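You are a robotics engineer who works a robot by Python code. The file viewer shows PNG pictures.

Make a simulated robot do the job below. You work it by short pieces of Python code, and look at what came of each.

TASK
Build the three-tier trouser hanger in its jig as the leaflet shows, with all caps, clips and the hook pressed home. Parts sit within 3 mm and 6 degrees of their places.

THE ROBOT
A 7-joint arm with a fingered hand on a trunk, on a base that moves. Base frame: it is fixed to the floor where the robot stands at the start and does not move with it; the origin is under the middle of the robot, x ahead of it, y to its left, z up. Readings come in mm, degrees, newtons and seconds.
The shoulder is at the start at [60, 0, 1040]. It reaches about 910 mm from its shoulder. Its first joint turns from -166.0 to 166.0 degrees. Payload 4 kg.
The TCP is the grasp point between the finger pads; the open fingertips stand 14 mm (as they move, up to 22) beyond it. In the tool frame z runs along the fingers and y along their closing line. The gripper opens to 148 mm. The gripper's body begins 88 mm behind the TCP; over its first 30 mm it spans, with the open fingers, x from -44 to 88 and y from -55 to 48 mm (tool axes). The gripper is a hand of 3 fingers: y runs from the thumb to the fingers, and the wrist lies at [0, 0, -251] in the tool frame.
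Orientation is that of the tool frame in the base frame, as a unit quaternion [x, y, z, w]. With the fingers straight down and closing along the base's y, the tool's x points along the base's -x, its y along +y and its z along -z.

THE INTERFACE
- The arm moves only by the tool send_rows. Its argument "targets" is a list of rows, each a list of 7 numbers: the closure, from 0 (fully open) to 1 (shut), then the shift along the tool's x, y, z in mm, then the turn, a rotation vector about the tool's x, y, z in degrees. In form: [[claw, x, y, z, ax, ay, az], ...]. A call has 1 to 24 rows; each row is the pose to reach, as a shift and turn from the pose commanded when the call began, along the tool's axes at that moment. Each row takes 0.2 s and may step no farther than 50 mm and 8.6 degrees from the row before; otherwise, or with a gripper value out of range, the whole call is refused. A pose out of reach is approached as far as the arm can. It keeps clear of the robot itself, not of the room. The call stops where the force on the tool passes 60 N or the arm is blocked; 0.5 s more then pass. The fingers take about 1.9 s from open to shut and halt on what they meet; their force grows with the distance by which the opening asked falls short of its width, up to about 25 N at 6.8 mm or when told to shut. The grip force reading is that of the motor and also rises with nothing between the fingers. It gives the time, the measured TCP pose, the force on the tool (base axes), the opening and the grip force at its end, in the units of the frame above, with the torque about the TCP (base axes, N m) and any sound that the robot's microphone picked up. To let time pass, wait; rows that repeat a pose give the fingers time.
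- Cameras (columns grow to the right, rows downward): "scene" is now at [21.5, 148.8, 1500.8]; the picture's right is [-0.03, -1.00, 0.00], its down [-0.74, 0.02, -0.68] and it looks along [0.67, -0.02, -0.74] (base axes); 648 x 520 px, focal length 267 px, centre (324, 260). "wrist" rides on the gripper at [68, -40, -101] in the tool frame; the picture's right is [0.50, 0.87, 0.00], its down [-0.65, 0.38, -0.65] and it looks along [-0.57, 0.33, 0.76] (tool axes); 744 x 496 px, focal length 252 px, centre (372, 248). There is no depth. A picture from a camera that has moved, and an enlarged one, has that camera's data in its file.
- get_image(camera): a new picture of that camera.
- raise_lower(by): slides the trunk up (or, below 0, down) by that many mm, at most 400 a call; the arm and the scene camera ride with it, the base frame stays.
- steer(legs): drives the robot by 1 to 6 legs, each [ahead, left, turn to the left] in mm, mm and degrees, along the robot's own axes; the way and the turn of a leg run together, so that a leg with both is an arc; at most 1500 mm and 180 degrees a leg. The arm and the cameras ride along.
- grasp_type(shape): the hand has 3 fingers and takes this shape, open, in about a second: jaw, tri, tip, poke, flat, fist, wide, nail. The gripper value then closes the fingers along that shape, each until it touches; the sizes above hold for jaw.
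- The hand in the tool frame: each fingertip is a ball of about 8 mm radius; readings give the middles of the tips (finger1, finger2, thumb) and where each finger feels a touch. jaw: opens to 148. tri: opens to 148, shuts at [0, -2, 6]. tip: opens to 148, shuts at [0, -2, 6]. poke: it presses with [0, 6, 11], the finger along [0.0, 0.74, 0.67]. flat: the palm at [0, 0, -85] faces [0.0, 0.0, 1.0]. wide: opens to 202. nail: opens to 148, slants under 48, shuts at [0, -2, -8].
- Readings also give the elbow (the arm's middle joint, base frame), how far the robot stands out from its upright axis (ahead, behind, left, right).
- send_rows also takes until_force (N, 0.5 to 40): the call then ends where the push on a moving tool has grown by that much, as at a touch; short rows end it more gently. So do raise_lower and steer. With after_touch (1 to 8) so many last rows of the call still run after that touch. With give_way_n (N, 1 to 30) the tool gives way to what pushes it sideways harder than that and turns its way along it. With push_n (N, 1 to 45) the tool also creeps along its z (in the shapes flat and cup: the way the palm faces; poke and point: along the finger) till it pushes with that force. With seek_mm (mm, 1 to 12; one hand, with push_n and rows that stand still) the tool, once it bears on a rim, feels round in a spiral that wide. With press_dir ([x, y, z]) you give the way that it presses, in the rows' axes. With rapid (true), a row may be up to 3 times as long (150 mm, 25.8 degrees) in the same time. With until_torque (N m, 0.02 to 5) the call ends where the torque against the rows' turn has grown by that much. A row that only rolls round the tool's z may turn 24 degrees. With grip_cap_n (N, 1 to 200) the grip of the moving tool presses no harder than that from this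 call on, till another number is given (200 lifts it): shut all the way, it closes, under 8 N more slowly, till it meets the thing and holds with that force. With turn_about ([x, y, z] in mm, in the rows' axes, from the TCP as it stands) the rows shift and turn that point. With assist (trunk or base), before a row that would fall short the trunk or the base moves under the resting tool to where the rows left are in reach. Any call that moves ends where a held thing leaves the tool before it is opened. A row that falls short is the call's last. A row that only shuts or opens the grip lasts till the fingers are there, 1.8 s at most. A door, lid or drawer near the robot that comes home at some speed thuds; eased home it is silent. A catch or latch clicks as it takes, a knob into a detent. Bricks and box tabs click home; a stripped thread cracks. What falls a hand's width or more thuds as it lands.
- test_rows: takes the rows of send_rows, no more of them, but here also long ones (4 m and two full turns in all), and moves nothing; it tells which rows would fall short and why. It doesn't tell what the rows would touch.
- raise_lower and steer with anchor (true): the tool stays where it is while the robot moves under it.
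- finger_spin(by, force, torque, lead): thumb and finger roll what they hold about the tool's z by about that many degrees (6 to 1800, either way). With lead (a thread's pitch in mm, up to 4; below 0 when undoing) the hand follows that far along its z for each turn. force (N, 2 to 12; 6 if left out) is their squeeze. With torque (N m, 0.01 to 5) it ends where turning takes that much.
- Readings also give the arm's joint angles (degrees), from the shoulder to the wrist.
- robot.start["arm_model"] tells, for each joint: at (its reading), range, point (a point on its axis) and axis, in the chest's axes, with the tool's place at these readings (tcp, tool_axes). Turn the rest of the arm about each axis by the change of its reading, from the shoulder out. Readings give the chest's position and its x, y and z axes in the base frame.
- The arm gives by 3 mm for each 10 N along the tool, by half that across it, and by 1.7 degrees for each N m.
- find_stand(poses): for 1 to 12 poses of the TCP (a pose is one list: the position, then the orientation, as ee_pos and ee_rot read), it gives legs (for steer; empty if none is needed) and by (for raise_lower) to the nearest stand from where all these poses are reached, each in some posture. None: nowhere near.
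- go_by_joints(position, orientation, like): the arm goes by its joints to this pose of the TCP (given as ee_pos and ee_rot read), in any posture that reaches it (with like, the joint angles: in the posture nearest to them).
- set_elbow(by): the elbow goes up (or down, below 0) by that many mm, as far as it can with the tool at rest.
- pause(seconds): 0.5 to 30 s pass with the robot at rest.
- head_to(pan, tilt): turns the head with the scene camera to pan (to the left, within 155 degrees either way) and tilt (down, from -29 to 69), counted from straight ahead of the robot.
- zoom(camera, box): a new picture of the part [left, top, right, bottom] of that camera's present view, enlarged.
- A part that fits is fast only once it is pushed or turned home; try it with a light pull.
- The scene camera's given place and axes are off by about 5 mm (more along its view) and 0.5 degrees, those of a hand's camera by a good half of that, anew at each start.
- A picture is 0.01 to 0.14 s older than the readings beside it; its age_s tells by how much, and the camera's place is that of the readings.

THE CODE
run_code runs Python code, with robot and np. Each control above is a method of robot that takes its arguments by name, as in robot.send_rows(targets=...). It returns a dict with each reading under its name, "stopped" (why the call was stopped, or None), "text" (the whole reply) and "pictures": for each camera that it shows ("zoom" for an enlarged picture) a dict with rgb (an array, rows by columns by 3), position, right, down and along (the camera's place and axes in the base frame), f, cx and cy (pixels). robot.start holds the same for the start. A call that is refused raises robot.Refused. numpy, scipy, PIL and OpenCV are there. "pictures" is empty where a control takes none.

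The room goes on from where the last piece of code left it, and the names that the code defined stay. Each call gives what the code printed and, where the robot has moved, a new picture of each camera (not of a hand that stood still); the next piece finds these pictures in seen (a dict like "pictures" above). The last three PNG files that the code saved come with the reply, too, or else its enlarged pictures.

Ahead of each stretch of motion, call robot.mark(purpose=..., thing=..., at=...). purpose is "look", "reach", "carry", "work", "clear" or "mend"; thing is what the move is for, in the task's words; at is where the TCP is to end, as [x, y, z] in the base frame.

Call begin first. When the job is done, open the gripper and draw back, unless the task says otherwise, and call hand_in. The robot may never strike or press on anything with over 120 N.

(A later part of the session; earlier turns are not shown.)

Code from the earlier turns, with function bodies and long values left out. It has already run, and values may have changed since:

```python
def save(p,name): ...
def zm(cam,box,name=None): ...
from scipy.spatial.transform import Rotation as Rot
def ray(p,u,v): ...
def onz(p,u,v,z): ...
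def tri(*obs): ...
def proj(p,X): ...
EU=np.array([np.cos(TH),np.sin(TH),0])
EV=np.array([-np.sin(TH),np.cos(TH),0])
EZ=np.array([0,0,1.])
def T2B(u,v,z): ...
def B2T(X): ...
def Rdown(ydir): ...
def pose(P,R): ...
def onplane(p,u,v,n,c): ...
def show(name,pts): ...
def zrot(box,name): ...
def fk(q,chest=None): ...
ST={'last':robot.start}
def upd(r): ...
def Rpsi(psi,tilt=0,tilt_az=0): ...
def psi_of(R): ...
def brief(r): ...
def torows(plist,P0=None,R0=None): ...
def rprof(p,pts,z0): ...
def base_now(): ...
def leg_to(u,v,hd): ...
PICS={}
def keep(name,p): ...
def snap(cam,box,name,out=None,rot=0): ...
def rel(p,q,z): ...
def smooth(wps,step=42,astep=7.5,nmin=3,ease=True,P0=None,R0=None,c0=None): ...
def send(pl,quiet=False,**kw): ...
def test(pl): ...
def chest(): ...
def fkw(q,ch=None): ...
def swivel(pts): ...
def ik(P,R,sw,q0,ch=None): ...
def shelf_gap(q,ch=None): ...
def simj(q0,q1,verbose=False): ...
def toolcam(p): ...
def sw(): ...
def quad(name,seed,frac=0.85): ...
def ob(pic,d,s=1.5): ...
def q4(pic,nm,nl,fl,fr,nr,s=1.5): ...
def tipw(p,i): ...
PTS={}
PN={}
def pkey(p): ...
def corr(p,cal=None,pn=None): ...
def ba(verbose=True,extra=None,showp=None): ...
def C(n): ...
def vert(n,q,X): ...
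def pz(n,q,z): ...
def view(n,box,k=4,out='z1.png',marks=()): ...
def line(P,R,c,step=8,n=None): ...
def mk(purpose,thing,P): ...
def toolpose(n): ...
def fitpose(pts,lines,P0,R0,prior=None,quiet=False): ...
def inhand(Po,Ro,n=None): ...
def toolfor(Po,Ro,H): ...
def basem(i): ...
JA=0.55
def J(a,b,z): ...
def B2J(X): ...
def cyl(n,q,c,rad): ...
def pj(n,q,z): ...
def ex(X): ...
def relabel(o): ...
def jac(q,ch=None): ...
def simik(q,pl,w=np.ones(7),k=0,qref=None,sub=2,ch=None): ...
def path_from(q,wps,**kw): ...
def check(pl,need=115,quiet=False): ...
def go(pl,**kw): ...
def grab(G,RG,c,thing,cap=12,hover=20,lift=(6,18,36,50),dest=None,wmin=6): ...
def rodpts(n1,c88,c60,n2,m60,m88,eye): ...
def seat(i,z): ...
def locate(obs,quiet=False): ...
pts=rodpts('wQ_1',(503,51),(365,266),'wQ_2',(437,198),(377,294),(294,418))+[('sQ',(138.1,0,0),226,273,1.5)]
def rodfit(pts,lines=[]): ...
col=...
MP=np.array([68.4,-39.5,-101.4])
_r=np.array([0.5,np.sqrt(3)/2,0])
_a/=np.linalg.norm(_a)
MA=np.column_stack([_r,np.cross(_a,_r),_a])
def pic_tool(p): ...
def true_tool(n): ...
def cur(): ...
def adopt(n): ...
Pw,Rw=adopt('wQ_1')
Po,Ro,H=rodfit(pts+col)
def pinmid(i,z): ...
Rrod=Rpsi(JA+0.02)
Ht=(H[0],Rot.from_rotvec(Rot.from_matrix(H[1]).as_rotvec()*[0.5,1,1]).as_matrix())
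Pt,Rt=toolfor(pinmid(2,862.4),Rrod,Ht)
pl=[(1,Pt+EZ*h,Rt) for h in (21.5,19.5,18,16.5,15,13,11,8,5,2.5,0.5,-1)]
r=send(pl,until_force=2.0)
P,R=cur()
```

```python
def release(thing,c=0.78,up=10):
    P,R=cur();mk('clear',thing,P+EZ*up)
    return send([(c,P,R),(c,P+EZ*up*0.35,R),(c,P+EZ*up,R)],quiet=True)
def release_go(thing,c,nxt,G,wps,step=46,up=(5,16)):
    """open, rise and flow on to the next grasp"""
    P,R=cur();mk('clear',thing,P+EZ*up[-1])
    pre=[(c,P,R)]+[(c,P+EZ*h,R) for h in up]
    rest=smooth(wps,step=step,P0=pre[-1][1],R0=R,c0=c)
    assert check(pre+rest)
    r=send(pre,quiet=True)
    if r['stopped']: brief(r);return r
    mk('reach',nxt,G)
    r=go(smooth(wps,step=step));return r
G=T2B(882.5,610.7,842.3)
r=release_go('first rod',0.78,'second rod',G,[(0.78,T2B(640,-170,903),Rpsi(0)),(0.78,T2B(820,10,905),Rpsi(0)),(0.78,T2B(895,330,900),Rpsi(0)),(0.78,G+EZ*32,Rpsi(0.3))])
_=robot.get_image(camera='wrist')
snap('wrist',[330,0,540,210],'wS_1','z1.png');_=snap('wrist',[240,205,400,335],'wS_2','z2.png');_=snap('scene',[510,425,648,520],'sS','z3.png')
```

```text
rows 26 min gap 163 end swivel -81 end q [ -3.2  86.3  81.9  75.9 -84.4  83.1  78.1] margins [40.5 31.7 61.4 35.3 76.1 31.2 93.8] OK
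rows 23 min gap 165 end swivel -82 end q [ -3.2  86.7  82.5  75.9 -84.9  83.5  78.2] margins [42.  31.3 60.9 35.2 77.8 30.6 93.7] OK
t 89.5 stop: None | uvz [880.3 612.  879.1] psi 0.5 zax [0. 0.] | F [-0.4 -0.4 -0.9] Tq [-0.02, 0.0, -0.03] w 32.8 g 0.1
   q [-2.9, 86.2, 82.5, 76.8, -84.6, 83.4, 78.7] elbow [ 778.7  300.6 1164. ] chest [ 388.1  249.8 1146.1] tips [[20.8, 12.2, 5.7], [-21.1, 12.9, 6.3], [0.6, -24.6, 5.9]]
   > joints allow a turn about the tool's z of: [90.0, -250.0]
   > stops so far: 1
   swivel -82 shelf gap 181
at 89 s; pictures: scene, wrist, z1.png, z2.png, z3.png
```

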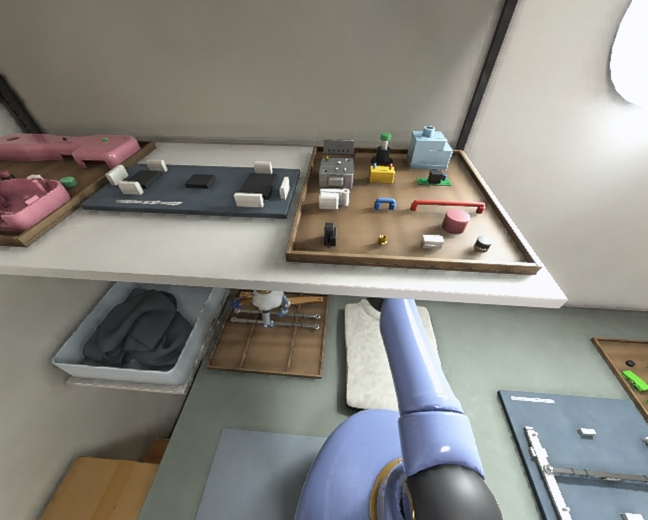

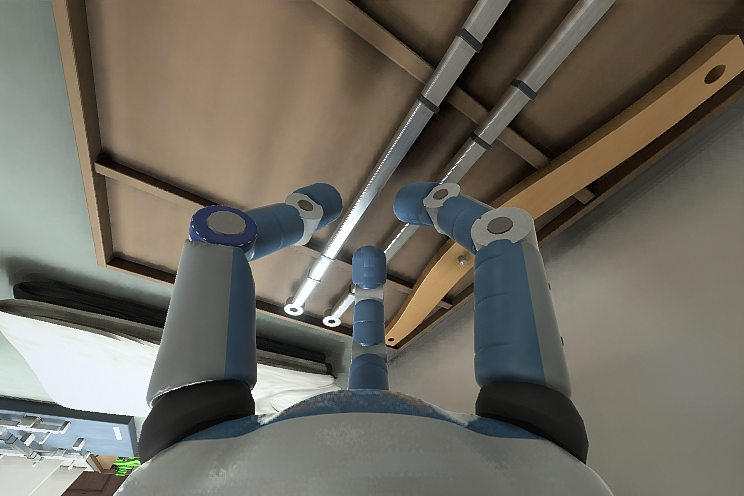

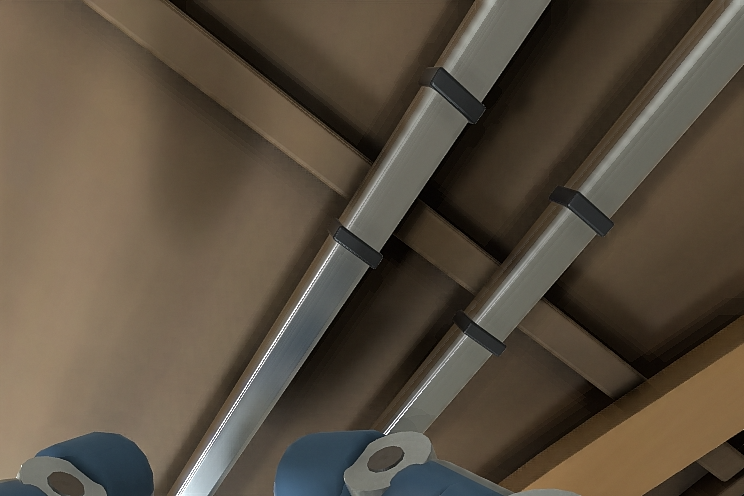

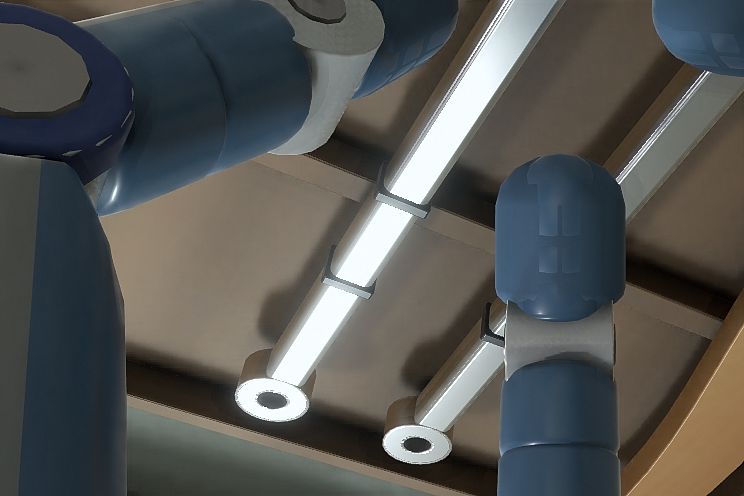

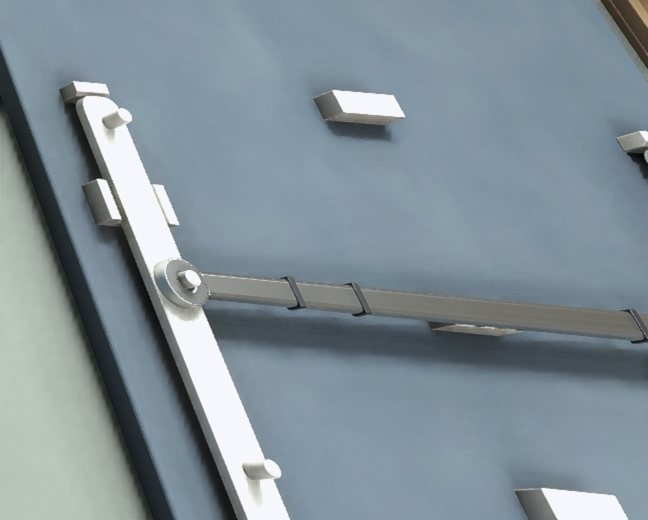

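```python
adopt('wS_1')
pts=rodpts('wS_1',(458,96),(358,246),'wS_2',(402,205),(346,288),(272,400))
Po,Ro=fitpose(pts,[],T2B(876.5,610.7,840.4),Rpsi(0.3),prior=[20,20,2,.2,.2,5]);print(B2T(Po),psi_of(Ro))
G=Po+EU*6+EZ*2.0
r=grab(G,Rpsi(psi_of(Ro)),0.78,'second rod',dest=J(-32.6+6,0,865))
_=robot.get_image(camera='wrist')
snap('wrist',[330,0,540,210],'wT_1','z1.png');_=snap('wrist',[245,250,355,365],'wT_2','z2.png')
```

```text
fit [ 0.4  2.5 -0.5 -0.   0.   0.6] sd [0.3 0.2 0.4 0.2 0.2 0.1] res [-0.2 -0.1  0.2  0.1 -0.4  0.1  0.8 -0.6 -0.3  0.3  0.   0.1 -0.3 -0.
  0.1  0.1]
[879.  611.2 840.9] -0.25060258388329903
t 91.4 stop: None | uvz [885.7 610.8 841.4] psi -0.2 zax [-0.1  0.3] | F [ 0.5 -0.   0.6] Tq [-0.02, 0.01, 0.02] w 32.8 g 0.1
   q [-3.7, 89.0, 80.1, 74.6, -86.4, 80.5, 78.0] elbow [ 782.   307.2 1143.6] chest [ 389.9  249.9 1143.7] tips [[20.8, 12.2, 5.7], [-21.1, 12.9, 6.3], [0.6, -24.6, 5.9]]
   > joints allow a turn about the tool's z of: [90.0, -250.0]
   > stops so far: 1
t 92.9 stop: None | uvz [885.8 613.  843.6] psi -0.2 zax [0.1 0.4] | F [1.3 2.2 4.3] Tq [0.1, -0.05, -0.03] w 12.7 g 5.1
   q [-3.6, 89.0, 80.2, 74.7, -86.4, 80.4, 78.1] elbow [ 783.1  309.  1142.6] chest [ 389.7  249.9 1144. ] tips [[9.7, 7.5, 7.5], [-14.8, 8.2, 5.9], [0.4, -17.2, 5.6]]
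   > mean force: [0.19, 0.66, 1.28]
   > touch: [[9.3, 4.0, 15.1], -, [0.5, -9.9, 6.0]]
   > joints allow a turn about the tool's z of: [90.0, -250.0]
   > stops so far: 1
t 93.5 stop: None | uvz [884.9 611.7 841.5] psi -0.2 zax [-0.1  0.3] | F [ 0.7 -0.5  0.7] Tq [0.01, 0.03, 0.0] w 11.9 g 12.0
   q [-3.7, 89.1, 80.1, 74.7, -86.4, 80.5, 78.0] elbow [ 780.3  305.3 1141.5] chest [ 389.8  249.9 1143.9] tips [[5.2, 4.8, 5.8], [-7.4, 5.3, 3.2], [0.2, -15.0, 6.6]]
   > mean force: [0.35, 1.24, 1.48]
   > touch: [[2.6, 2.3, 5.0], [-5.4, 1.2, 3.9], [-0.5, -9.5, 5.0]]
   > stops so far: 1
t 94.7 stop: None | uvz [886.2 613.  891.3] psi -0.2 zax [-0.1  0.3] | F [ 1.  -0.6 -1. ] Tq [0.03, -0.01, 0.01] w 12.7 g 12.3
   q [-3.2, 85.3, 83.2, 75.3, -83.7, 84.4, 78.1] elbow [ 784.3  303.8 1168.1] chest [ 388.1  249.5 1145.5] tips [[3.9, 5.2, 3.8], [-6.9, 5.1, 2.6], [0.0, -14.7, 5.0]]
   > touch: [[2.5, 1.8, 5.5], [-4.5, 2.0, 3.5], [0.4, -9.8, 5.6]]
   > joints allow a turn about the tool's z of: [90.0, -250.0]
   > stops so far: 1
at 95 s; pictures: scene, wrist, z1.png, z2.png
```

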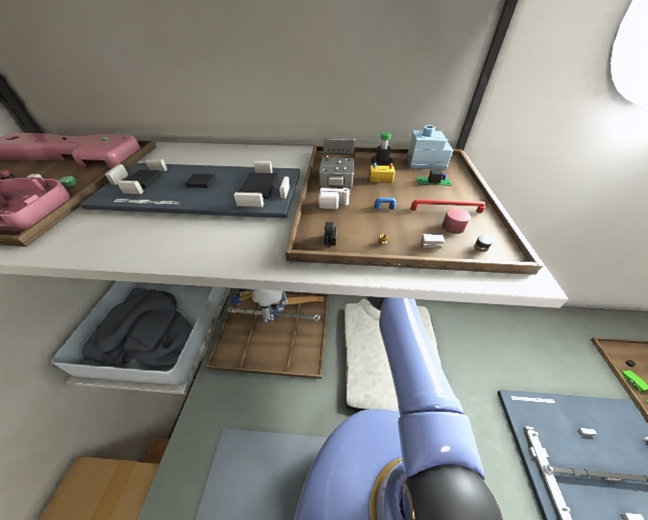

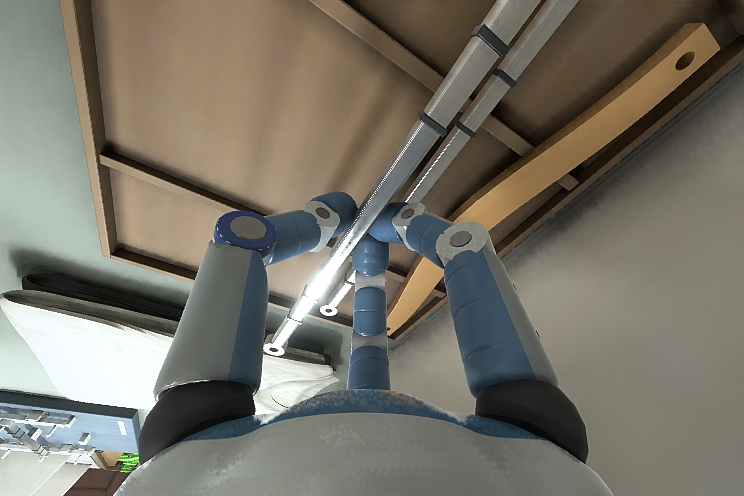

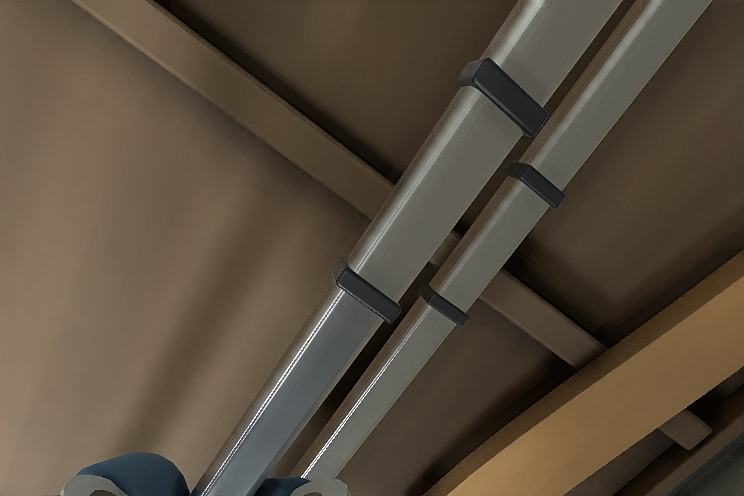

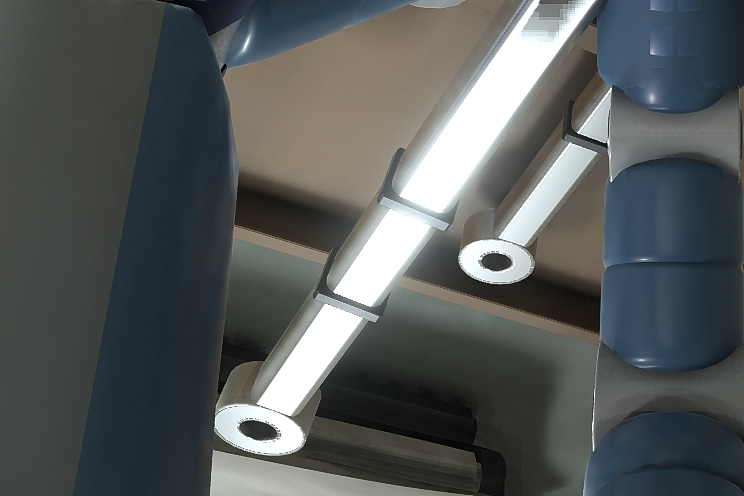

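```python
Pw,Rw=true_tool('wT_1')
pts=rodpts('wT_1',(511,98),(370,296),'wT_2',(413,214),(346,308),(259,430))
Po,Ro,H=rodfit(pts)
Pt,Rt=toolfor(pinmid(1,887),Rrod,H);print(B2T(Pt))
mk('carry','second rod',Pt-EZ*24)
pl=smooth([(1,T2B(895,330,903),Rpsi(0)),(1,T2B(790,-30,903),Rpsi(0)),(1,Pt+EU*55+EV*10+EZ*12,Rt),(1,Pt,Rt)],step=48)
r=go(pl)
_=robot.get_image(camera='wrist')
snap('wrist',[330,0,540,210],'wU_1','z1.png');_=snap('wrist',[245,250,355,365],'wU_2','z2.png');_=snap('scene',[510,425,648,520],'sU','z3.png');_=snap('wrist',[0,0,744,496],'wU_full')
```

```text
fit [-2.5 -6.1  0.1 -0.3 -0.1  1.1] sd [0.2 0.2 0.5 3.  0.3 0.1] res [-0.  -0.2 -0.3  0.1  0.1  0.5  0.8 -0.4 -0.6 -0.1 -0.1 -0.3  0.  -0.1
 -0.   0.1]
in hand [-2.5 -6.1  0.1] [-0.3 -0.1  1.1]
eyes [367.3 960.3 891.7] [358.5 684.3 890.7]
[ 498.3 -215.5  887.1]
rows 24 min gap 161 end swivel -82 end q [133.6  84.1  83.9 103.1 -85.7  83.1 -32.8] margins [30.4 33.1 61.4 34.4 78.3 30.8 93.8] OK
t 99.9 stop: None | uvz [ 496.4 -214.   886.2] psi 1.5 zax [0.1 0.1] | F [-0.8 -0.4 -0.3] Tq [-0.01, -0.02, -0.01] w 12.2 g 12.5
   q [134.0, 84.7, 84.2, 103.3, -85.9, 83.2, -32.9] elbow [ 239.6  -15.9 1173.4] chest [ 387.4  250.  1146.1] tips [[3.9, 5.2, 3.8], [-6.9, 5.1, 2.6], [-0.8, -16.3, 6.2]]
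   > touch: [[2.1, 1.6, 3.7], -, [0.1, -10.5, 4.7]]
   > joints allow a turn about the tool's z of: [300.0, -140.0]
   > stops so far: 1
   swivel -82 shelf gap 260
at 100 s; pictures: scene, wrist, z1.png, z2.png, z3.png
```

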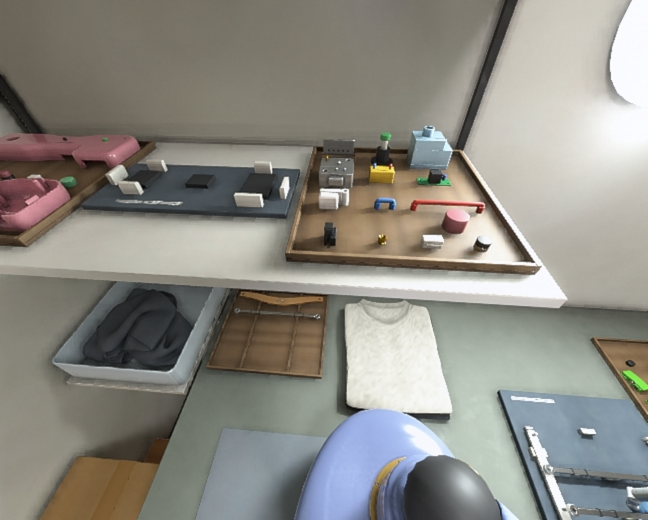

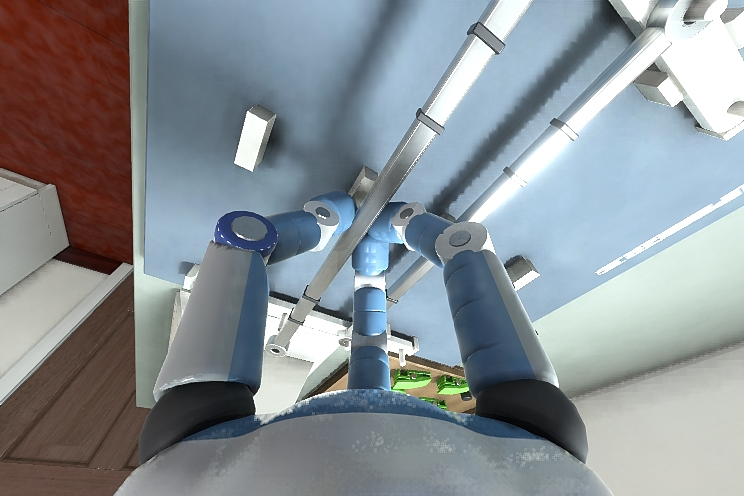

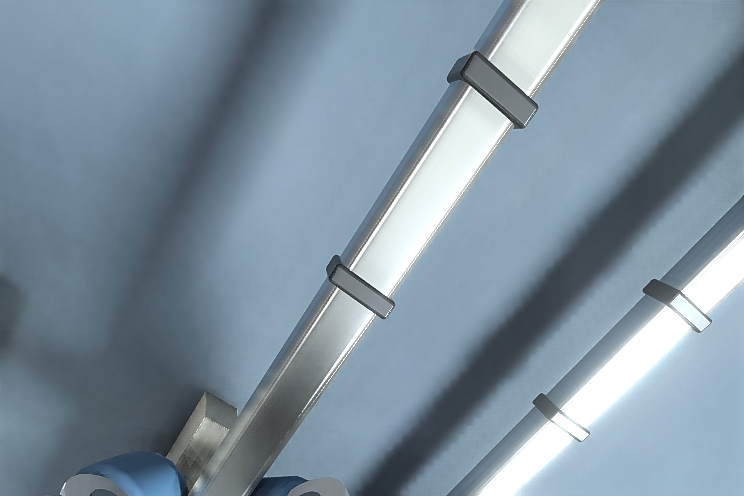

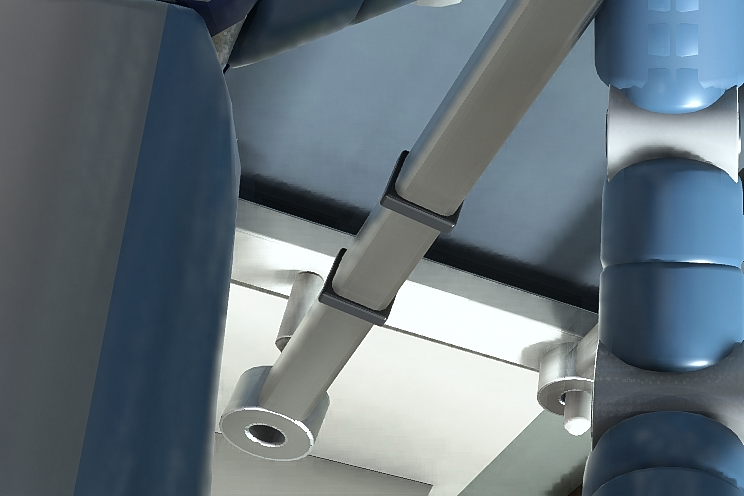

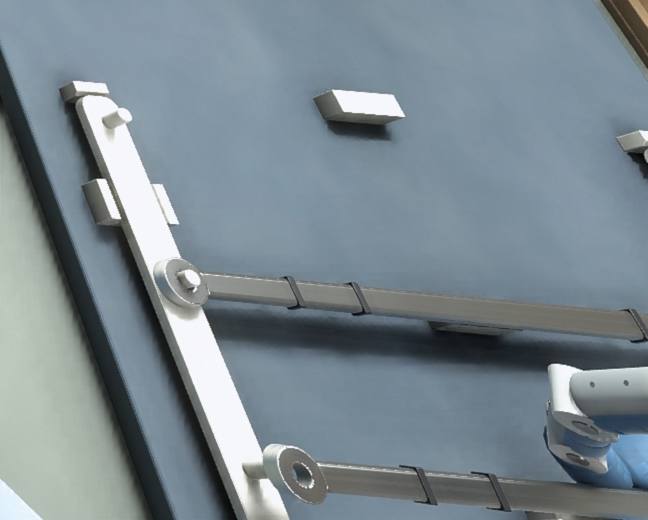

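```python
snap('wrist',[200,90,320,180],'wU_3','z1.png');snap('wrist',[610,0,744,150],'wU_4','z2.png');_=snap('wrist',[380,310,450,375],'wU_5','z3.png')
for k in ('s1nl','s1fl','s1fr','s1nr'): print(k,proj(C('wU_3'),PTS[k]))
for k in ('L2','L3','cf_nr','cf_fr','sf_fr'): print(k,proj(C('wU_4'),PTS[k]))
print('R3',proj(C('wU_5'),PTS['R3']),'R2',proj(C('wU_2'),PTS['R2']),'R1 base',proj(C('wU_2'),PTS['R1']-EZ*16.6))
```

```text
s1nl [306.4 115.5]
s1fl [414.3 178.4]
s1fr [328.1 447.3]
s1nr [231.6 399.3]
L2 [648.6  31.2]
L3 [843.6 380.6]
cf_nr [446.9 288.7]
cf_fr [499.9 354. ]
sf_fr [675.8 464.6]
R3 [280.8 415.2] R2 [576.4 426. ] R1 base [310.1 275.4]
at 100 s; pictures: z1.png, z2.png, z3.png
```

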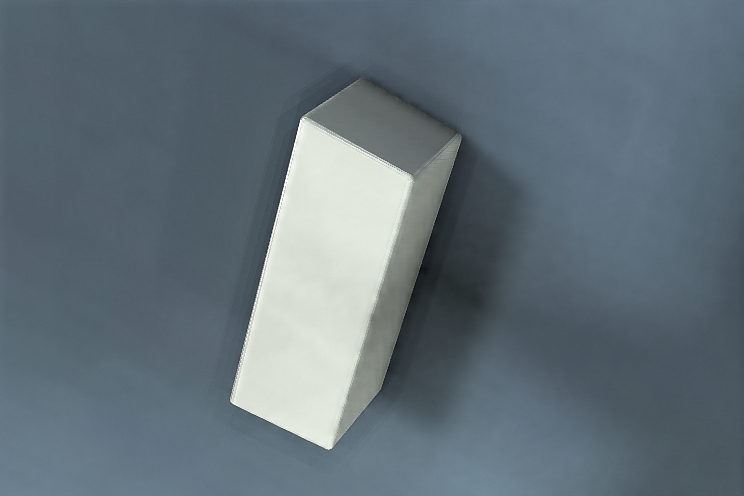

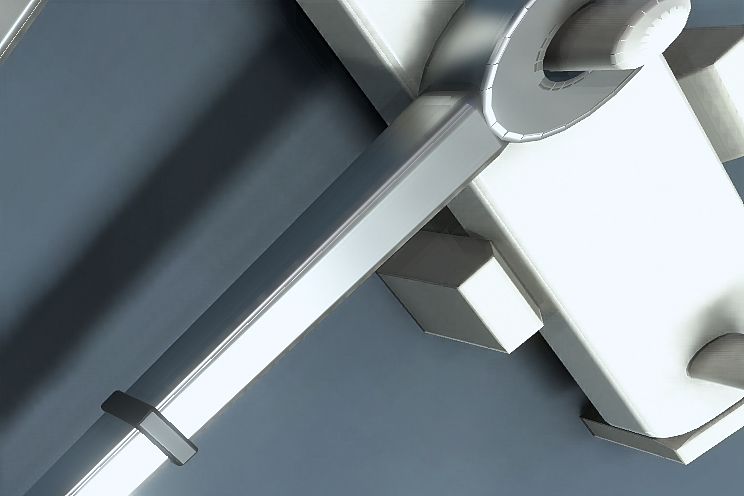

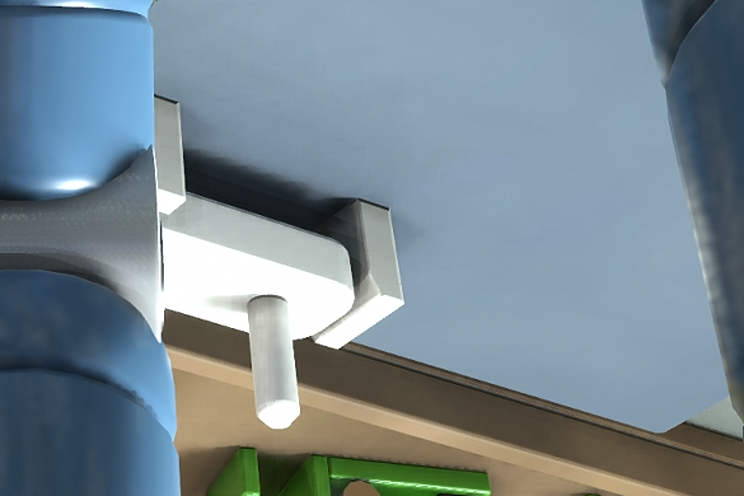

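```python
locate([('wU_3','s1nl',301,118,3),('wU_3','s1fl',414,177,3),('wU_3','s1fr',331,451,3),('wU_3','s1nr',229,403,3),('wU_4','L2',664,25,5),('wU_4','cf_nr',456,288,3),('wU_4','cf_fr',508,353,3),('wU_4','sf_fr',685,464,3),('wU_5','R3',277,423,4),('wU_2','R2',577,429,2),('wU_2',PTS['R1']-EZ*16.6,310,279,3)])
locate([('sU','L3',126,116,1.5),('sU','L2',195,280,1.5),('sU','s4fl',331,90,1.5),('sU','s4nr',405,117,1.5),('sU','cf_fl',98,179,2)])
Pw,Rw=adopt('wU_1')
pts=rodpts('wU_1',(501,90),(362,291),'wU_2',(416,217),(351,311),(266,434))+[('sU',(138.1,0,0),303,475,1.5)]
col=[('wU_1',(90,-5.8,-1),474,50,3),('wU_1',(90,5.8,-1),540,106,3),('wU_1',(87.2,5.8,-1),524,129,3),('wU_1',(87.2,-5.8,-1),461,76,3),('wU_2',(-62,-5.8,-1),380,205,2.5),('wU_2',(-62,5.8,-1),449,234,2.5),('wU_2',(-90,-5.8,-1),318,301,2.5),('wU_2',(-90,5.8,-1),382,326,2.5)]
Po,Ro,H=rodfit(pts+col)
def lower_bar(i,H,ztop=862.4,Rb=None,hs=(21.5,19.5,18,16.5,15,13,11,8,5,2.5,0.5,-1),F=2.0):
    Ht=(H[0],Rot.from_rotvec(Rot.from_matrix(H[1]).as_rotvec()*[0.5,1,1]).as_matrix())
    Pt,Rt=toolfor(pinmid(i,ztop),Rrod if Rb is None else Rb,Ht);print('to',B2T(Pt),'from',B2T(cur()[0]))
    r=send([(1,Pt+EZ*h,Rt) for h in hs],until_force=F)
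    P,R=cur();print('top now',B2J(P+R@H[0]));return r
r=lower_bar(1,H)
snap('wrist',[330,0,540,210],'wV_1','z1.png');_=snap('wrist',[245,250,355,365],'wV_2','z2.png');_=snap('scene',[510,425,648,520],'sV','z3.png')
```

```text
pose error [-0.03, -0.19, -0.87] [-0.03, 0.05, -0.04] res [ 1.  -0.6 -0.5  0.8 -1.5 -0.5  0.1 -0.5 -0.5  0.5 -0.3 -0.   0.1  0.2
  0.1  0.3  1.6 -0.5  0.1  0.2  0.  -0.2]
pose error [0.39, 0.18, -0.06] [0.02, -0.05, -0.02] res [-0.  -0.1 -0.4 -1.1  0.4 -0.   0.3  0.9 -0.2  0.3]
fit [-2.5 -6.2  0.7 -3.7 -0.5  0.4] sd [0.1 0.1 0.2 1.7 0.1 0.1] res [-0.2  0.4  0.5  0.1  0.5 -0.7  0.9 -0.8 -0.2  0.3 -0.1  0.4  0.5 -0.6
  0.1  0.7 -0.1  0.6 -0.5 -0.8 -1.4  0.8  0.1  0.4 -0.8  0.2  0.5 -0.2
 -0.1 -0.3  0.  -1.2 -0.   0. ]
in hand [-2.5 -6.2  0.7] [-3.7 -0.5  0.4]
eyes [-34.7 137.5 885.2] [ -31.8 -138.7  887. ]
to [ 498.5 -215.5  862.9] from [ 497.2 -215.1  886.8]
t 101.8 stop: stopped in row 7: the force on the tool changed by as much as was asked; the commanded pose now lies on the row's line, as far along as the tool got | uvz [ 499.7 -215.1  879.7] psi 1.1 zax [-2.1  0.5] | F [0.8 0.6 0.3] Tq [-0.01, -0.02, -0.02] w 11.9 g 12.2
   q [131.9, 84.2, 82.5, 102.2, -86.5, 83.6, -31.4] elbow [ 250.6  -24.9 1174. ] chest [ 387.4  250.  1146. ] tips [[3.9, 5.2, 3.8], [-6.9, 5.1, 2.6], [-0.1, -15.1, 5.5]]
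   > touch: [[1.0, 1.5, 3.6], -, [-0.4, -10.2, 4.7]]
   > joints allow a turn about the tool's z of: [200.0, -140.0]
   > stops so far: 1
   > stopped in row 7: the force on the tool changed by as much as was asked; the commanded pose now lies on the row's line, as far along as the tool got
top now [-31.4  -1.1 879.1]
at 102 s; pictures: scene, wrist, z1.png, z2.png, z3.png
```

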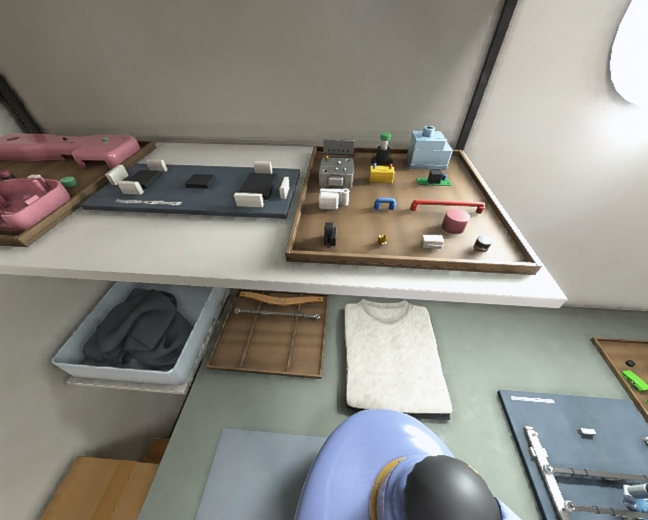

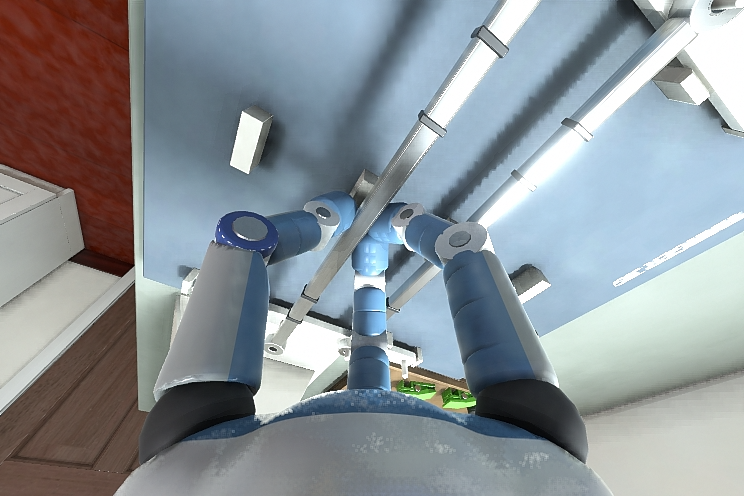

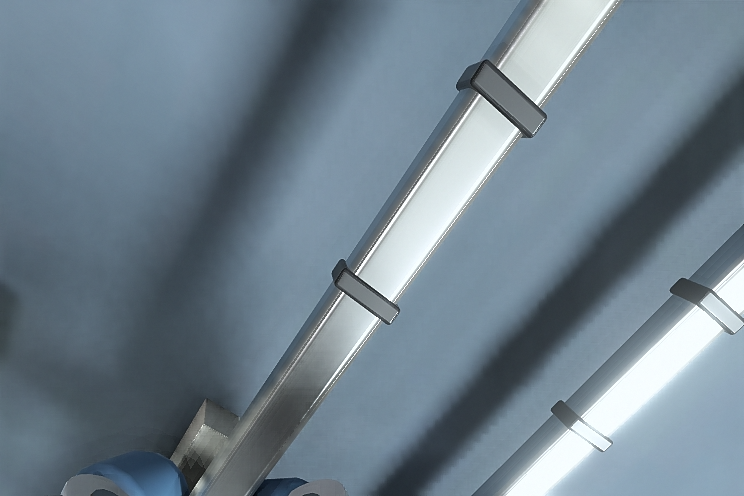

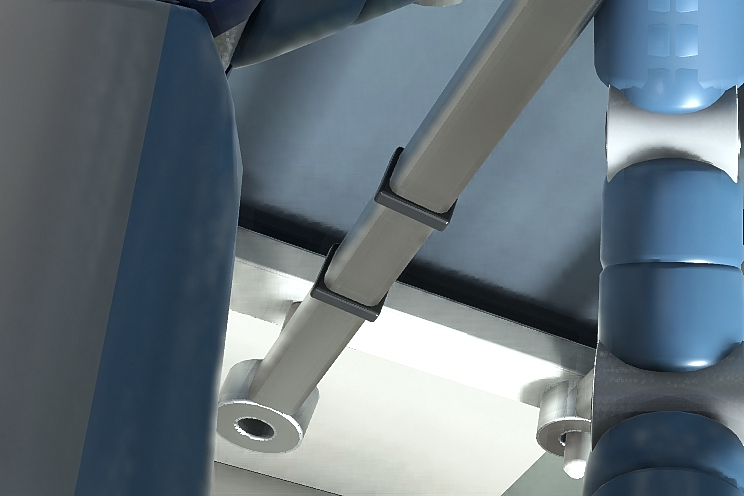

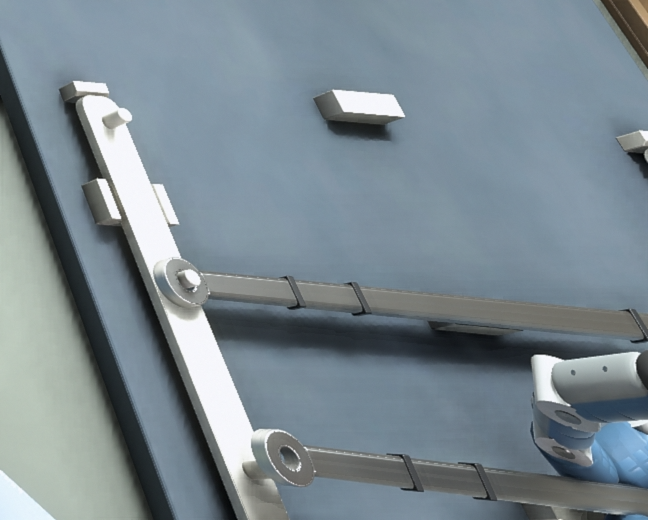

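```python
snap('wrist',[200,90,320,180],'wV_3','z1.png');snap('wrist',[610,0,744,150],'wV_4','z2.png');_=snap('wrist',[380,315,450,390],'wV_5','z3.png')
```

```text
at 102 s; pictures: z1.png, z2.png, z3.png
```

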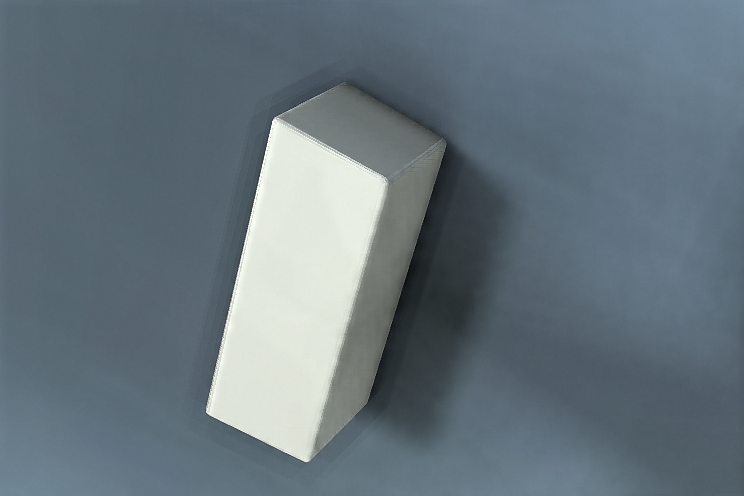

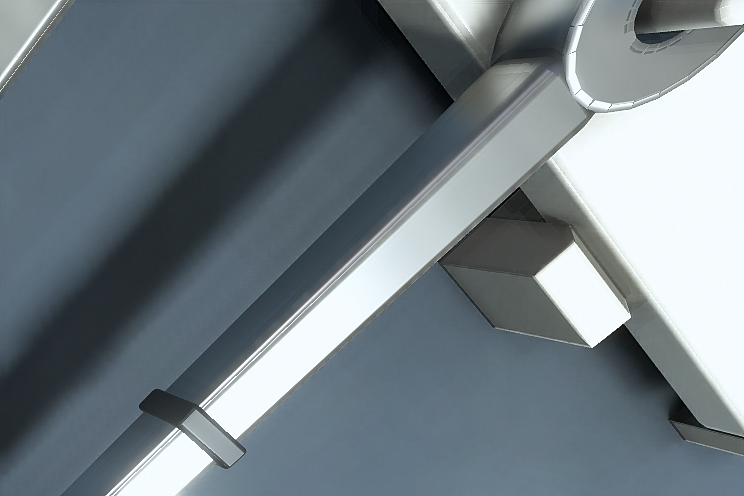

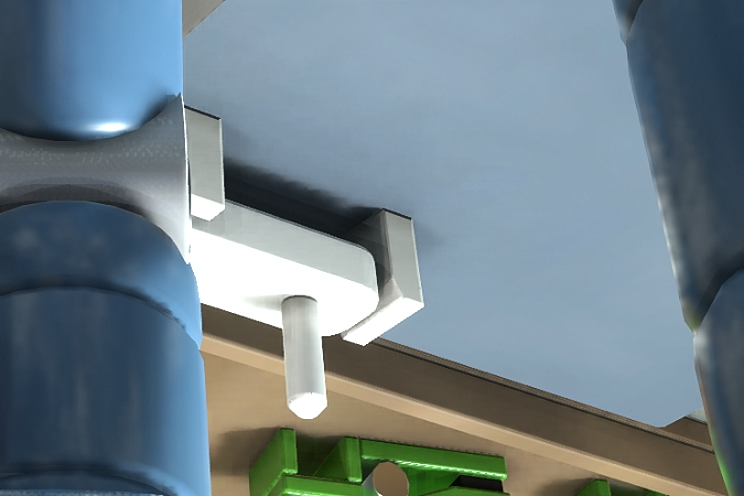

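```python
locate([('wV_3','s1nl',273,118,3),('wV_3','s1fl',388,180,3),('wV_3','s1fr',309,464,3),('wV_3','s1nr',205,412,3),('wV_4','cf_nr',533,277,3),('wV_4','cf_fr',592,347,3),('wV_5','R3',307,413,4),('wV_2','R2',574,473,2)])
Pw,Rw=adopt('wV_1')
pts=rodpts('wV_1',(510,98),(368,296),'wV_2',(409,213),(343,305),(254,429))+[('sV',(138.1,0,0),290,459,1.5)]
Po,Ro,H2=rodfit(pts)
print(B2T(Pw),psi_of(Rw),[B2J(PTS[k]) for k in ('L1','R1')])
```

```text
pose error [0.6, -0.4, -0.2] [-0.12, 0.05, -0.04] res [ 1.  -0.5 -0.1  0.7 -1.7 -0.6 -0.1 -0.  -0.3  0.2 -0.1  0.8  0.9  0.
  1.1 -0. ]
fit [-2.6 -6.5  0.2  0.  -0.1  1.3] sd [0.2 0.2 0.3 3.  0.2 0.1] res [-0.3 -0.3 -0.2 -0.1  0.1  0.3  0.2  0.4 -0.2 -0.4 -0.1 -0.4 -0.1 -0.3
  0.   0.  -0.   0.1]
in hand [-2.6 -6.5  0.2] [ 0.  -0.1  1.3]
eyes [-29.9 136.1 880.4] [ -33.5 -140.1  878.4]
[ 499.1 -216.4  879.3] 1.0582606341872431 [array([-31.9, 137. , 869. ]), array([ -32.1, -139. ,  869. ])]
at 102 s; pictures: none, as the robot has not moved
```

```python
H=(H2[0],Rot.from_rotvec(np.radians([-3.7,-0.1,1.15])).as_matrix())
mk('carry','second rod',pinmid(1,863))
r=lower_bar(1,H,hs=(18.5,18.5,17.5,16.5,15,13,11,8,5,2.5,0.5,-1),F=2.5)
snap('wrist',[330,0,540,210],'wW_1','z1.png');_=snap('wrist',[245,250,355,365],'wW_2','z2.png');_=snap('scene',[510,425,648,520],'sW','z3.png')
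```

```text
to [ 498.8 -215.4  862.4] from [ 499.1 -216.4  879.3]
t 103.5 stop: stopped in row 6: the force on the tool changed by as much as was asked; the commanded pose now lies on the row's line, as far along as the tool got | uvz [ 499.2 -214.5  878.7] psi 1.5 zax [-1.6 -0. ] | F [-1.   1.7  1.1] Tq [-0.01, 0.0, 0.02] w 11.9 g 12.3
   q [132.6, 84.1, 82.4, 103.0, -86.7, 82.7, -31.8] elbow [ 247.7  -19.5 1177.4] chest [ 387.4  250.1 1146. ] tips [[3.9, 5.2, 3.8], [-6.9, 5.1, 2.6], [-0.1, -15.1, 5.5]]
   > touch: [[0.9, 1.7, 4.3], -, [0.3, -10.0, 4.4]]
   > joints allow a turn about the tool's z of: [200.0, -140.0]
   > stops so far: 1
   > stopped in row 6: the force on the tool changed by as much as was asked; the commanded pose now lies on the row's line, as far along as the tool got
top now [-32.3  -1.  878.9]
at 104 s; pictures: scene, wrist, z1.png, z2.png, z3.png
```

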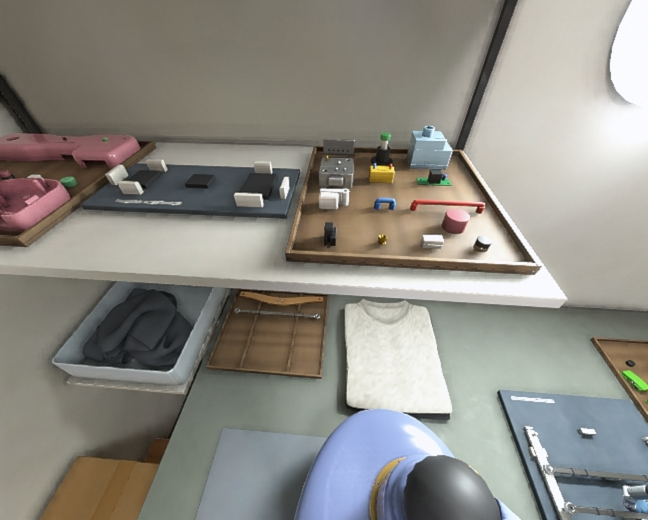

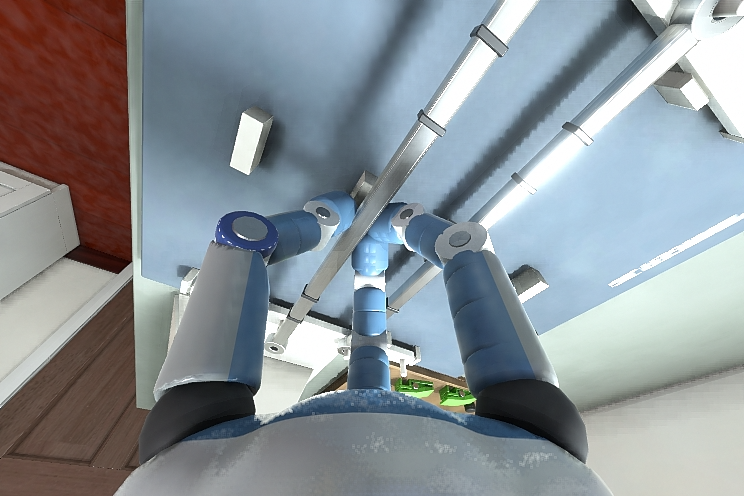

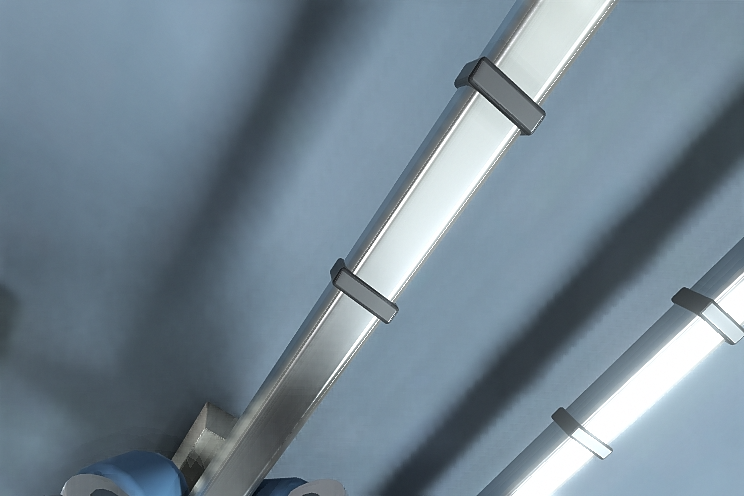

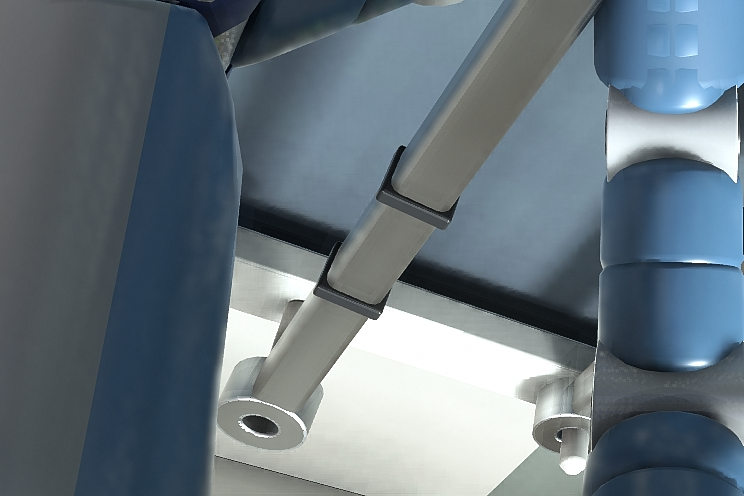

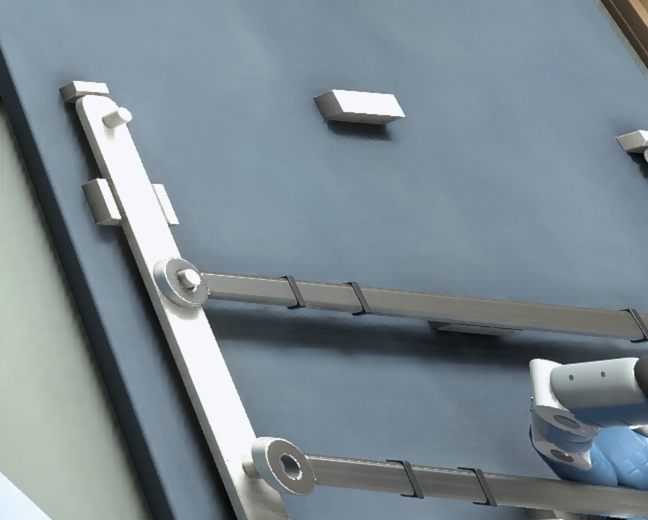

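```python
snap('wrist',[200,90,320,180],'wW_3','z1.png');snap('wrist',[610,0,744,150],'wW_4','z2.png');_=snap('scene',[556,498,586,520],'sW2','z3.png')
```

```text
at 104 s; pictures: z1.png, z2.png, z3.png
```

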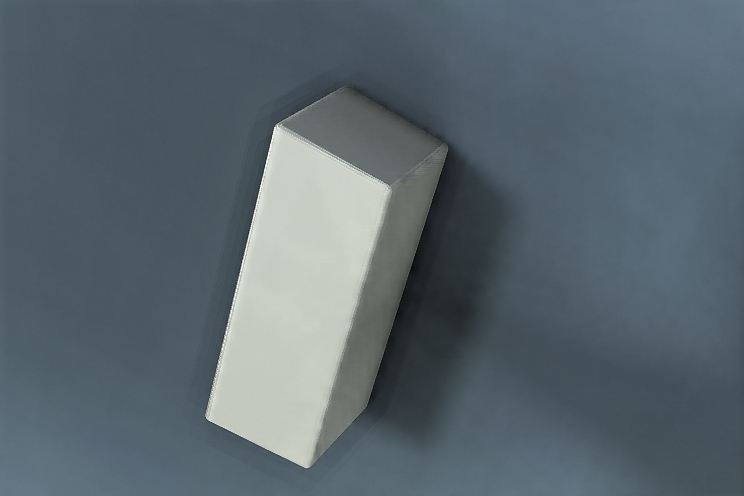

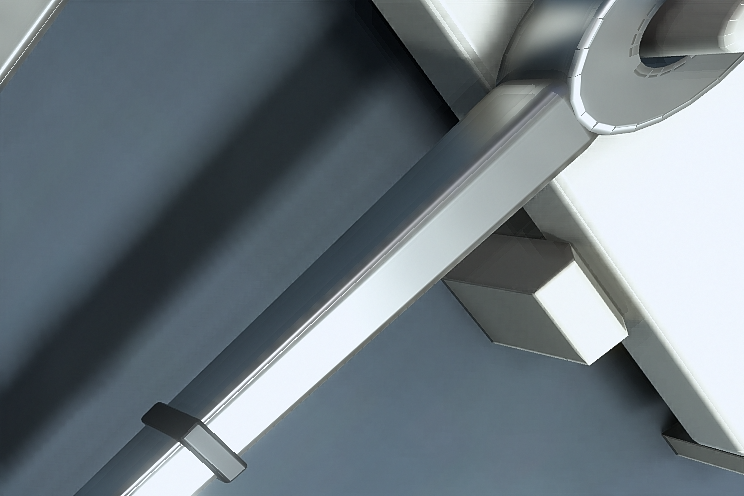

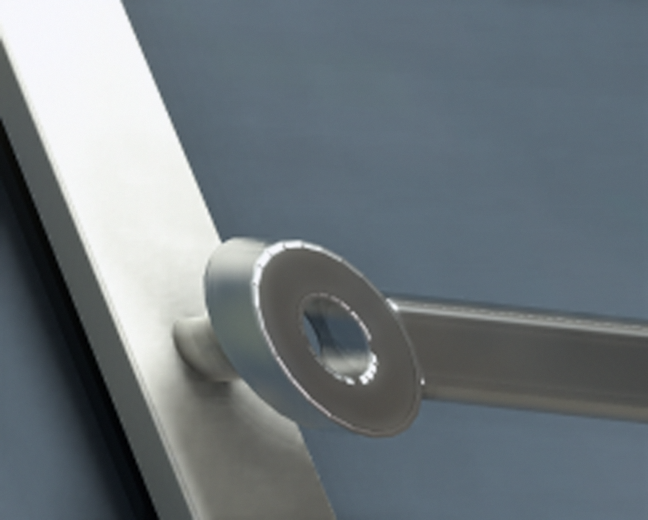

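```python
locate([('wW_3','s1nl',276,124,3),('wW_3','s1fl',391,186,3),('wW_3','s1fr',309,470,3),('wW_3','s1nr',205,418,3),('wW_4','cf_nr',532,294,3),('wW_4','cf_fr',588,364,3),('wW_2','R2',572,470,2)])
Pw,Rw=adopt('wW_1')
pts=rodpts('wW_1',(508,96),(367,295),'wW_2',(411,211),(345,303),(259,426))+[('sW',(138.1,0,0),291,467,1.5)]
Po,Ro,H2=rodfit(pts)
print(B2T(Pw),psi_of(Rw))
print('seated rod: left eye',pj('sW',(186.5,282),862.4),'right eye',pj('wW_2',(577,432),862.4),'L1 base',pj('sW2',(203,349),852.4),'R1 base',pj('wW_2',(303,308),852.4))
print('L1 tip in sQ',pj('sQ',(279,469),869),'L2 tip',pj('sW',(195,280),869))
```

```text
pose error [0.26, 0.2, -0.24] [0.06, 0.0, -0.0] res [ 0.9 -0.4  0.1  1.1 -1.4 -0.6 -0.  -0.2 -0.1 -0.1  0.2  0.3  0.7 -0.2]
fit [-2.6 -6.6  0.3 -0.3  0.2  1. ] sd [0.2 0.2 0.3 3.  0.2 0.1] res [-0.1 -0.3 -0.4  0.1  0.1  0.5  0.7  0.3 -0.5 -0.5 -0.2 -0.2 -0.1 -0.3
  0.  -0.1  0.   0. ]
in hand [-2.6 -6.6  0.3] [-0.3  0.2  1. ]
eyes [-32.5 136.6 879.5] [ -32.7 -139.6  877.9]
[ 498.2 -215.9  878.8] 1.500138460415903
seated rod: left eye [ 31.6 137.1 862.4] right eye [  31.6 -135.7  862.4] L1 base [-32.4 136.3 852.4] R1 base [ -31.8 -138.9  852.4]
L1 tip in sQ [-32.1 137.1 869. ] L2 tip [ 31.5 137.1 869. ]
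at 104 s; pictures: none, as the robot has not moved
```

```python
P,R=cur();d=EV*1.0+EU*0.4
pl=[(1,P+d-EZ*h,R) for h in (0,1.5,3.5,6,9,12,14.5,16.5,17.5)]
r=send(pl,until_force=4)
P,R=cur();print('top now',B2J(P+R@H[0]))
snap('wrist',[330,0,540,210],'wX_1','z1.png');_=snap('wrist',[245,250,355,365],'wX_2','z2.png');_=snap('scene',[510,425,648,520],'sX','z3.png')
```

```text
t 106.2 stop: stopped in row 9: the force on the tool changed by as much as was asked; the commanded pose now lies on the row's line, as far along as the tool got | uvz [ 497.7 -214.4  864. ] psi 1.5 zax [-1.7 -0.1] | F [-1.9  0.3  0.7] Tq [0.01, 0.05, -0.05] w 12.7 g 11.9
   q [132.3, 84.9, 80.5, 103.0, -87.9, 81.1, -31.4] elbow [ 249.4  -22.6 1171.6] chest [ 387.2  250.1 1146. ] tips [[4.4, 3.6, 4.4], [-6.9, 4.4, 2.9], [-0.4, -15.3, 5.4]]
   > touch: [[2.9, 0.3, 4.1], -, [-0.5, -10.6, 6.0]]
   > joints allow a turn about the tool's z of: [200.0, -140.0]
   > stops so far: 1
   > stopped in row 9: the force on the tool changed by as much as was asked; the commanded pose now lies on the row's line, as far along as the tool got
top now [-33.   -0.3 863.5]
at 106 s; pictures: scene, wrist, z1.png, z2.png, z3.png
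```

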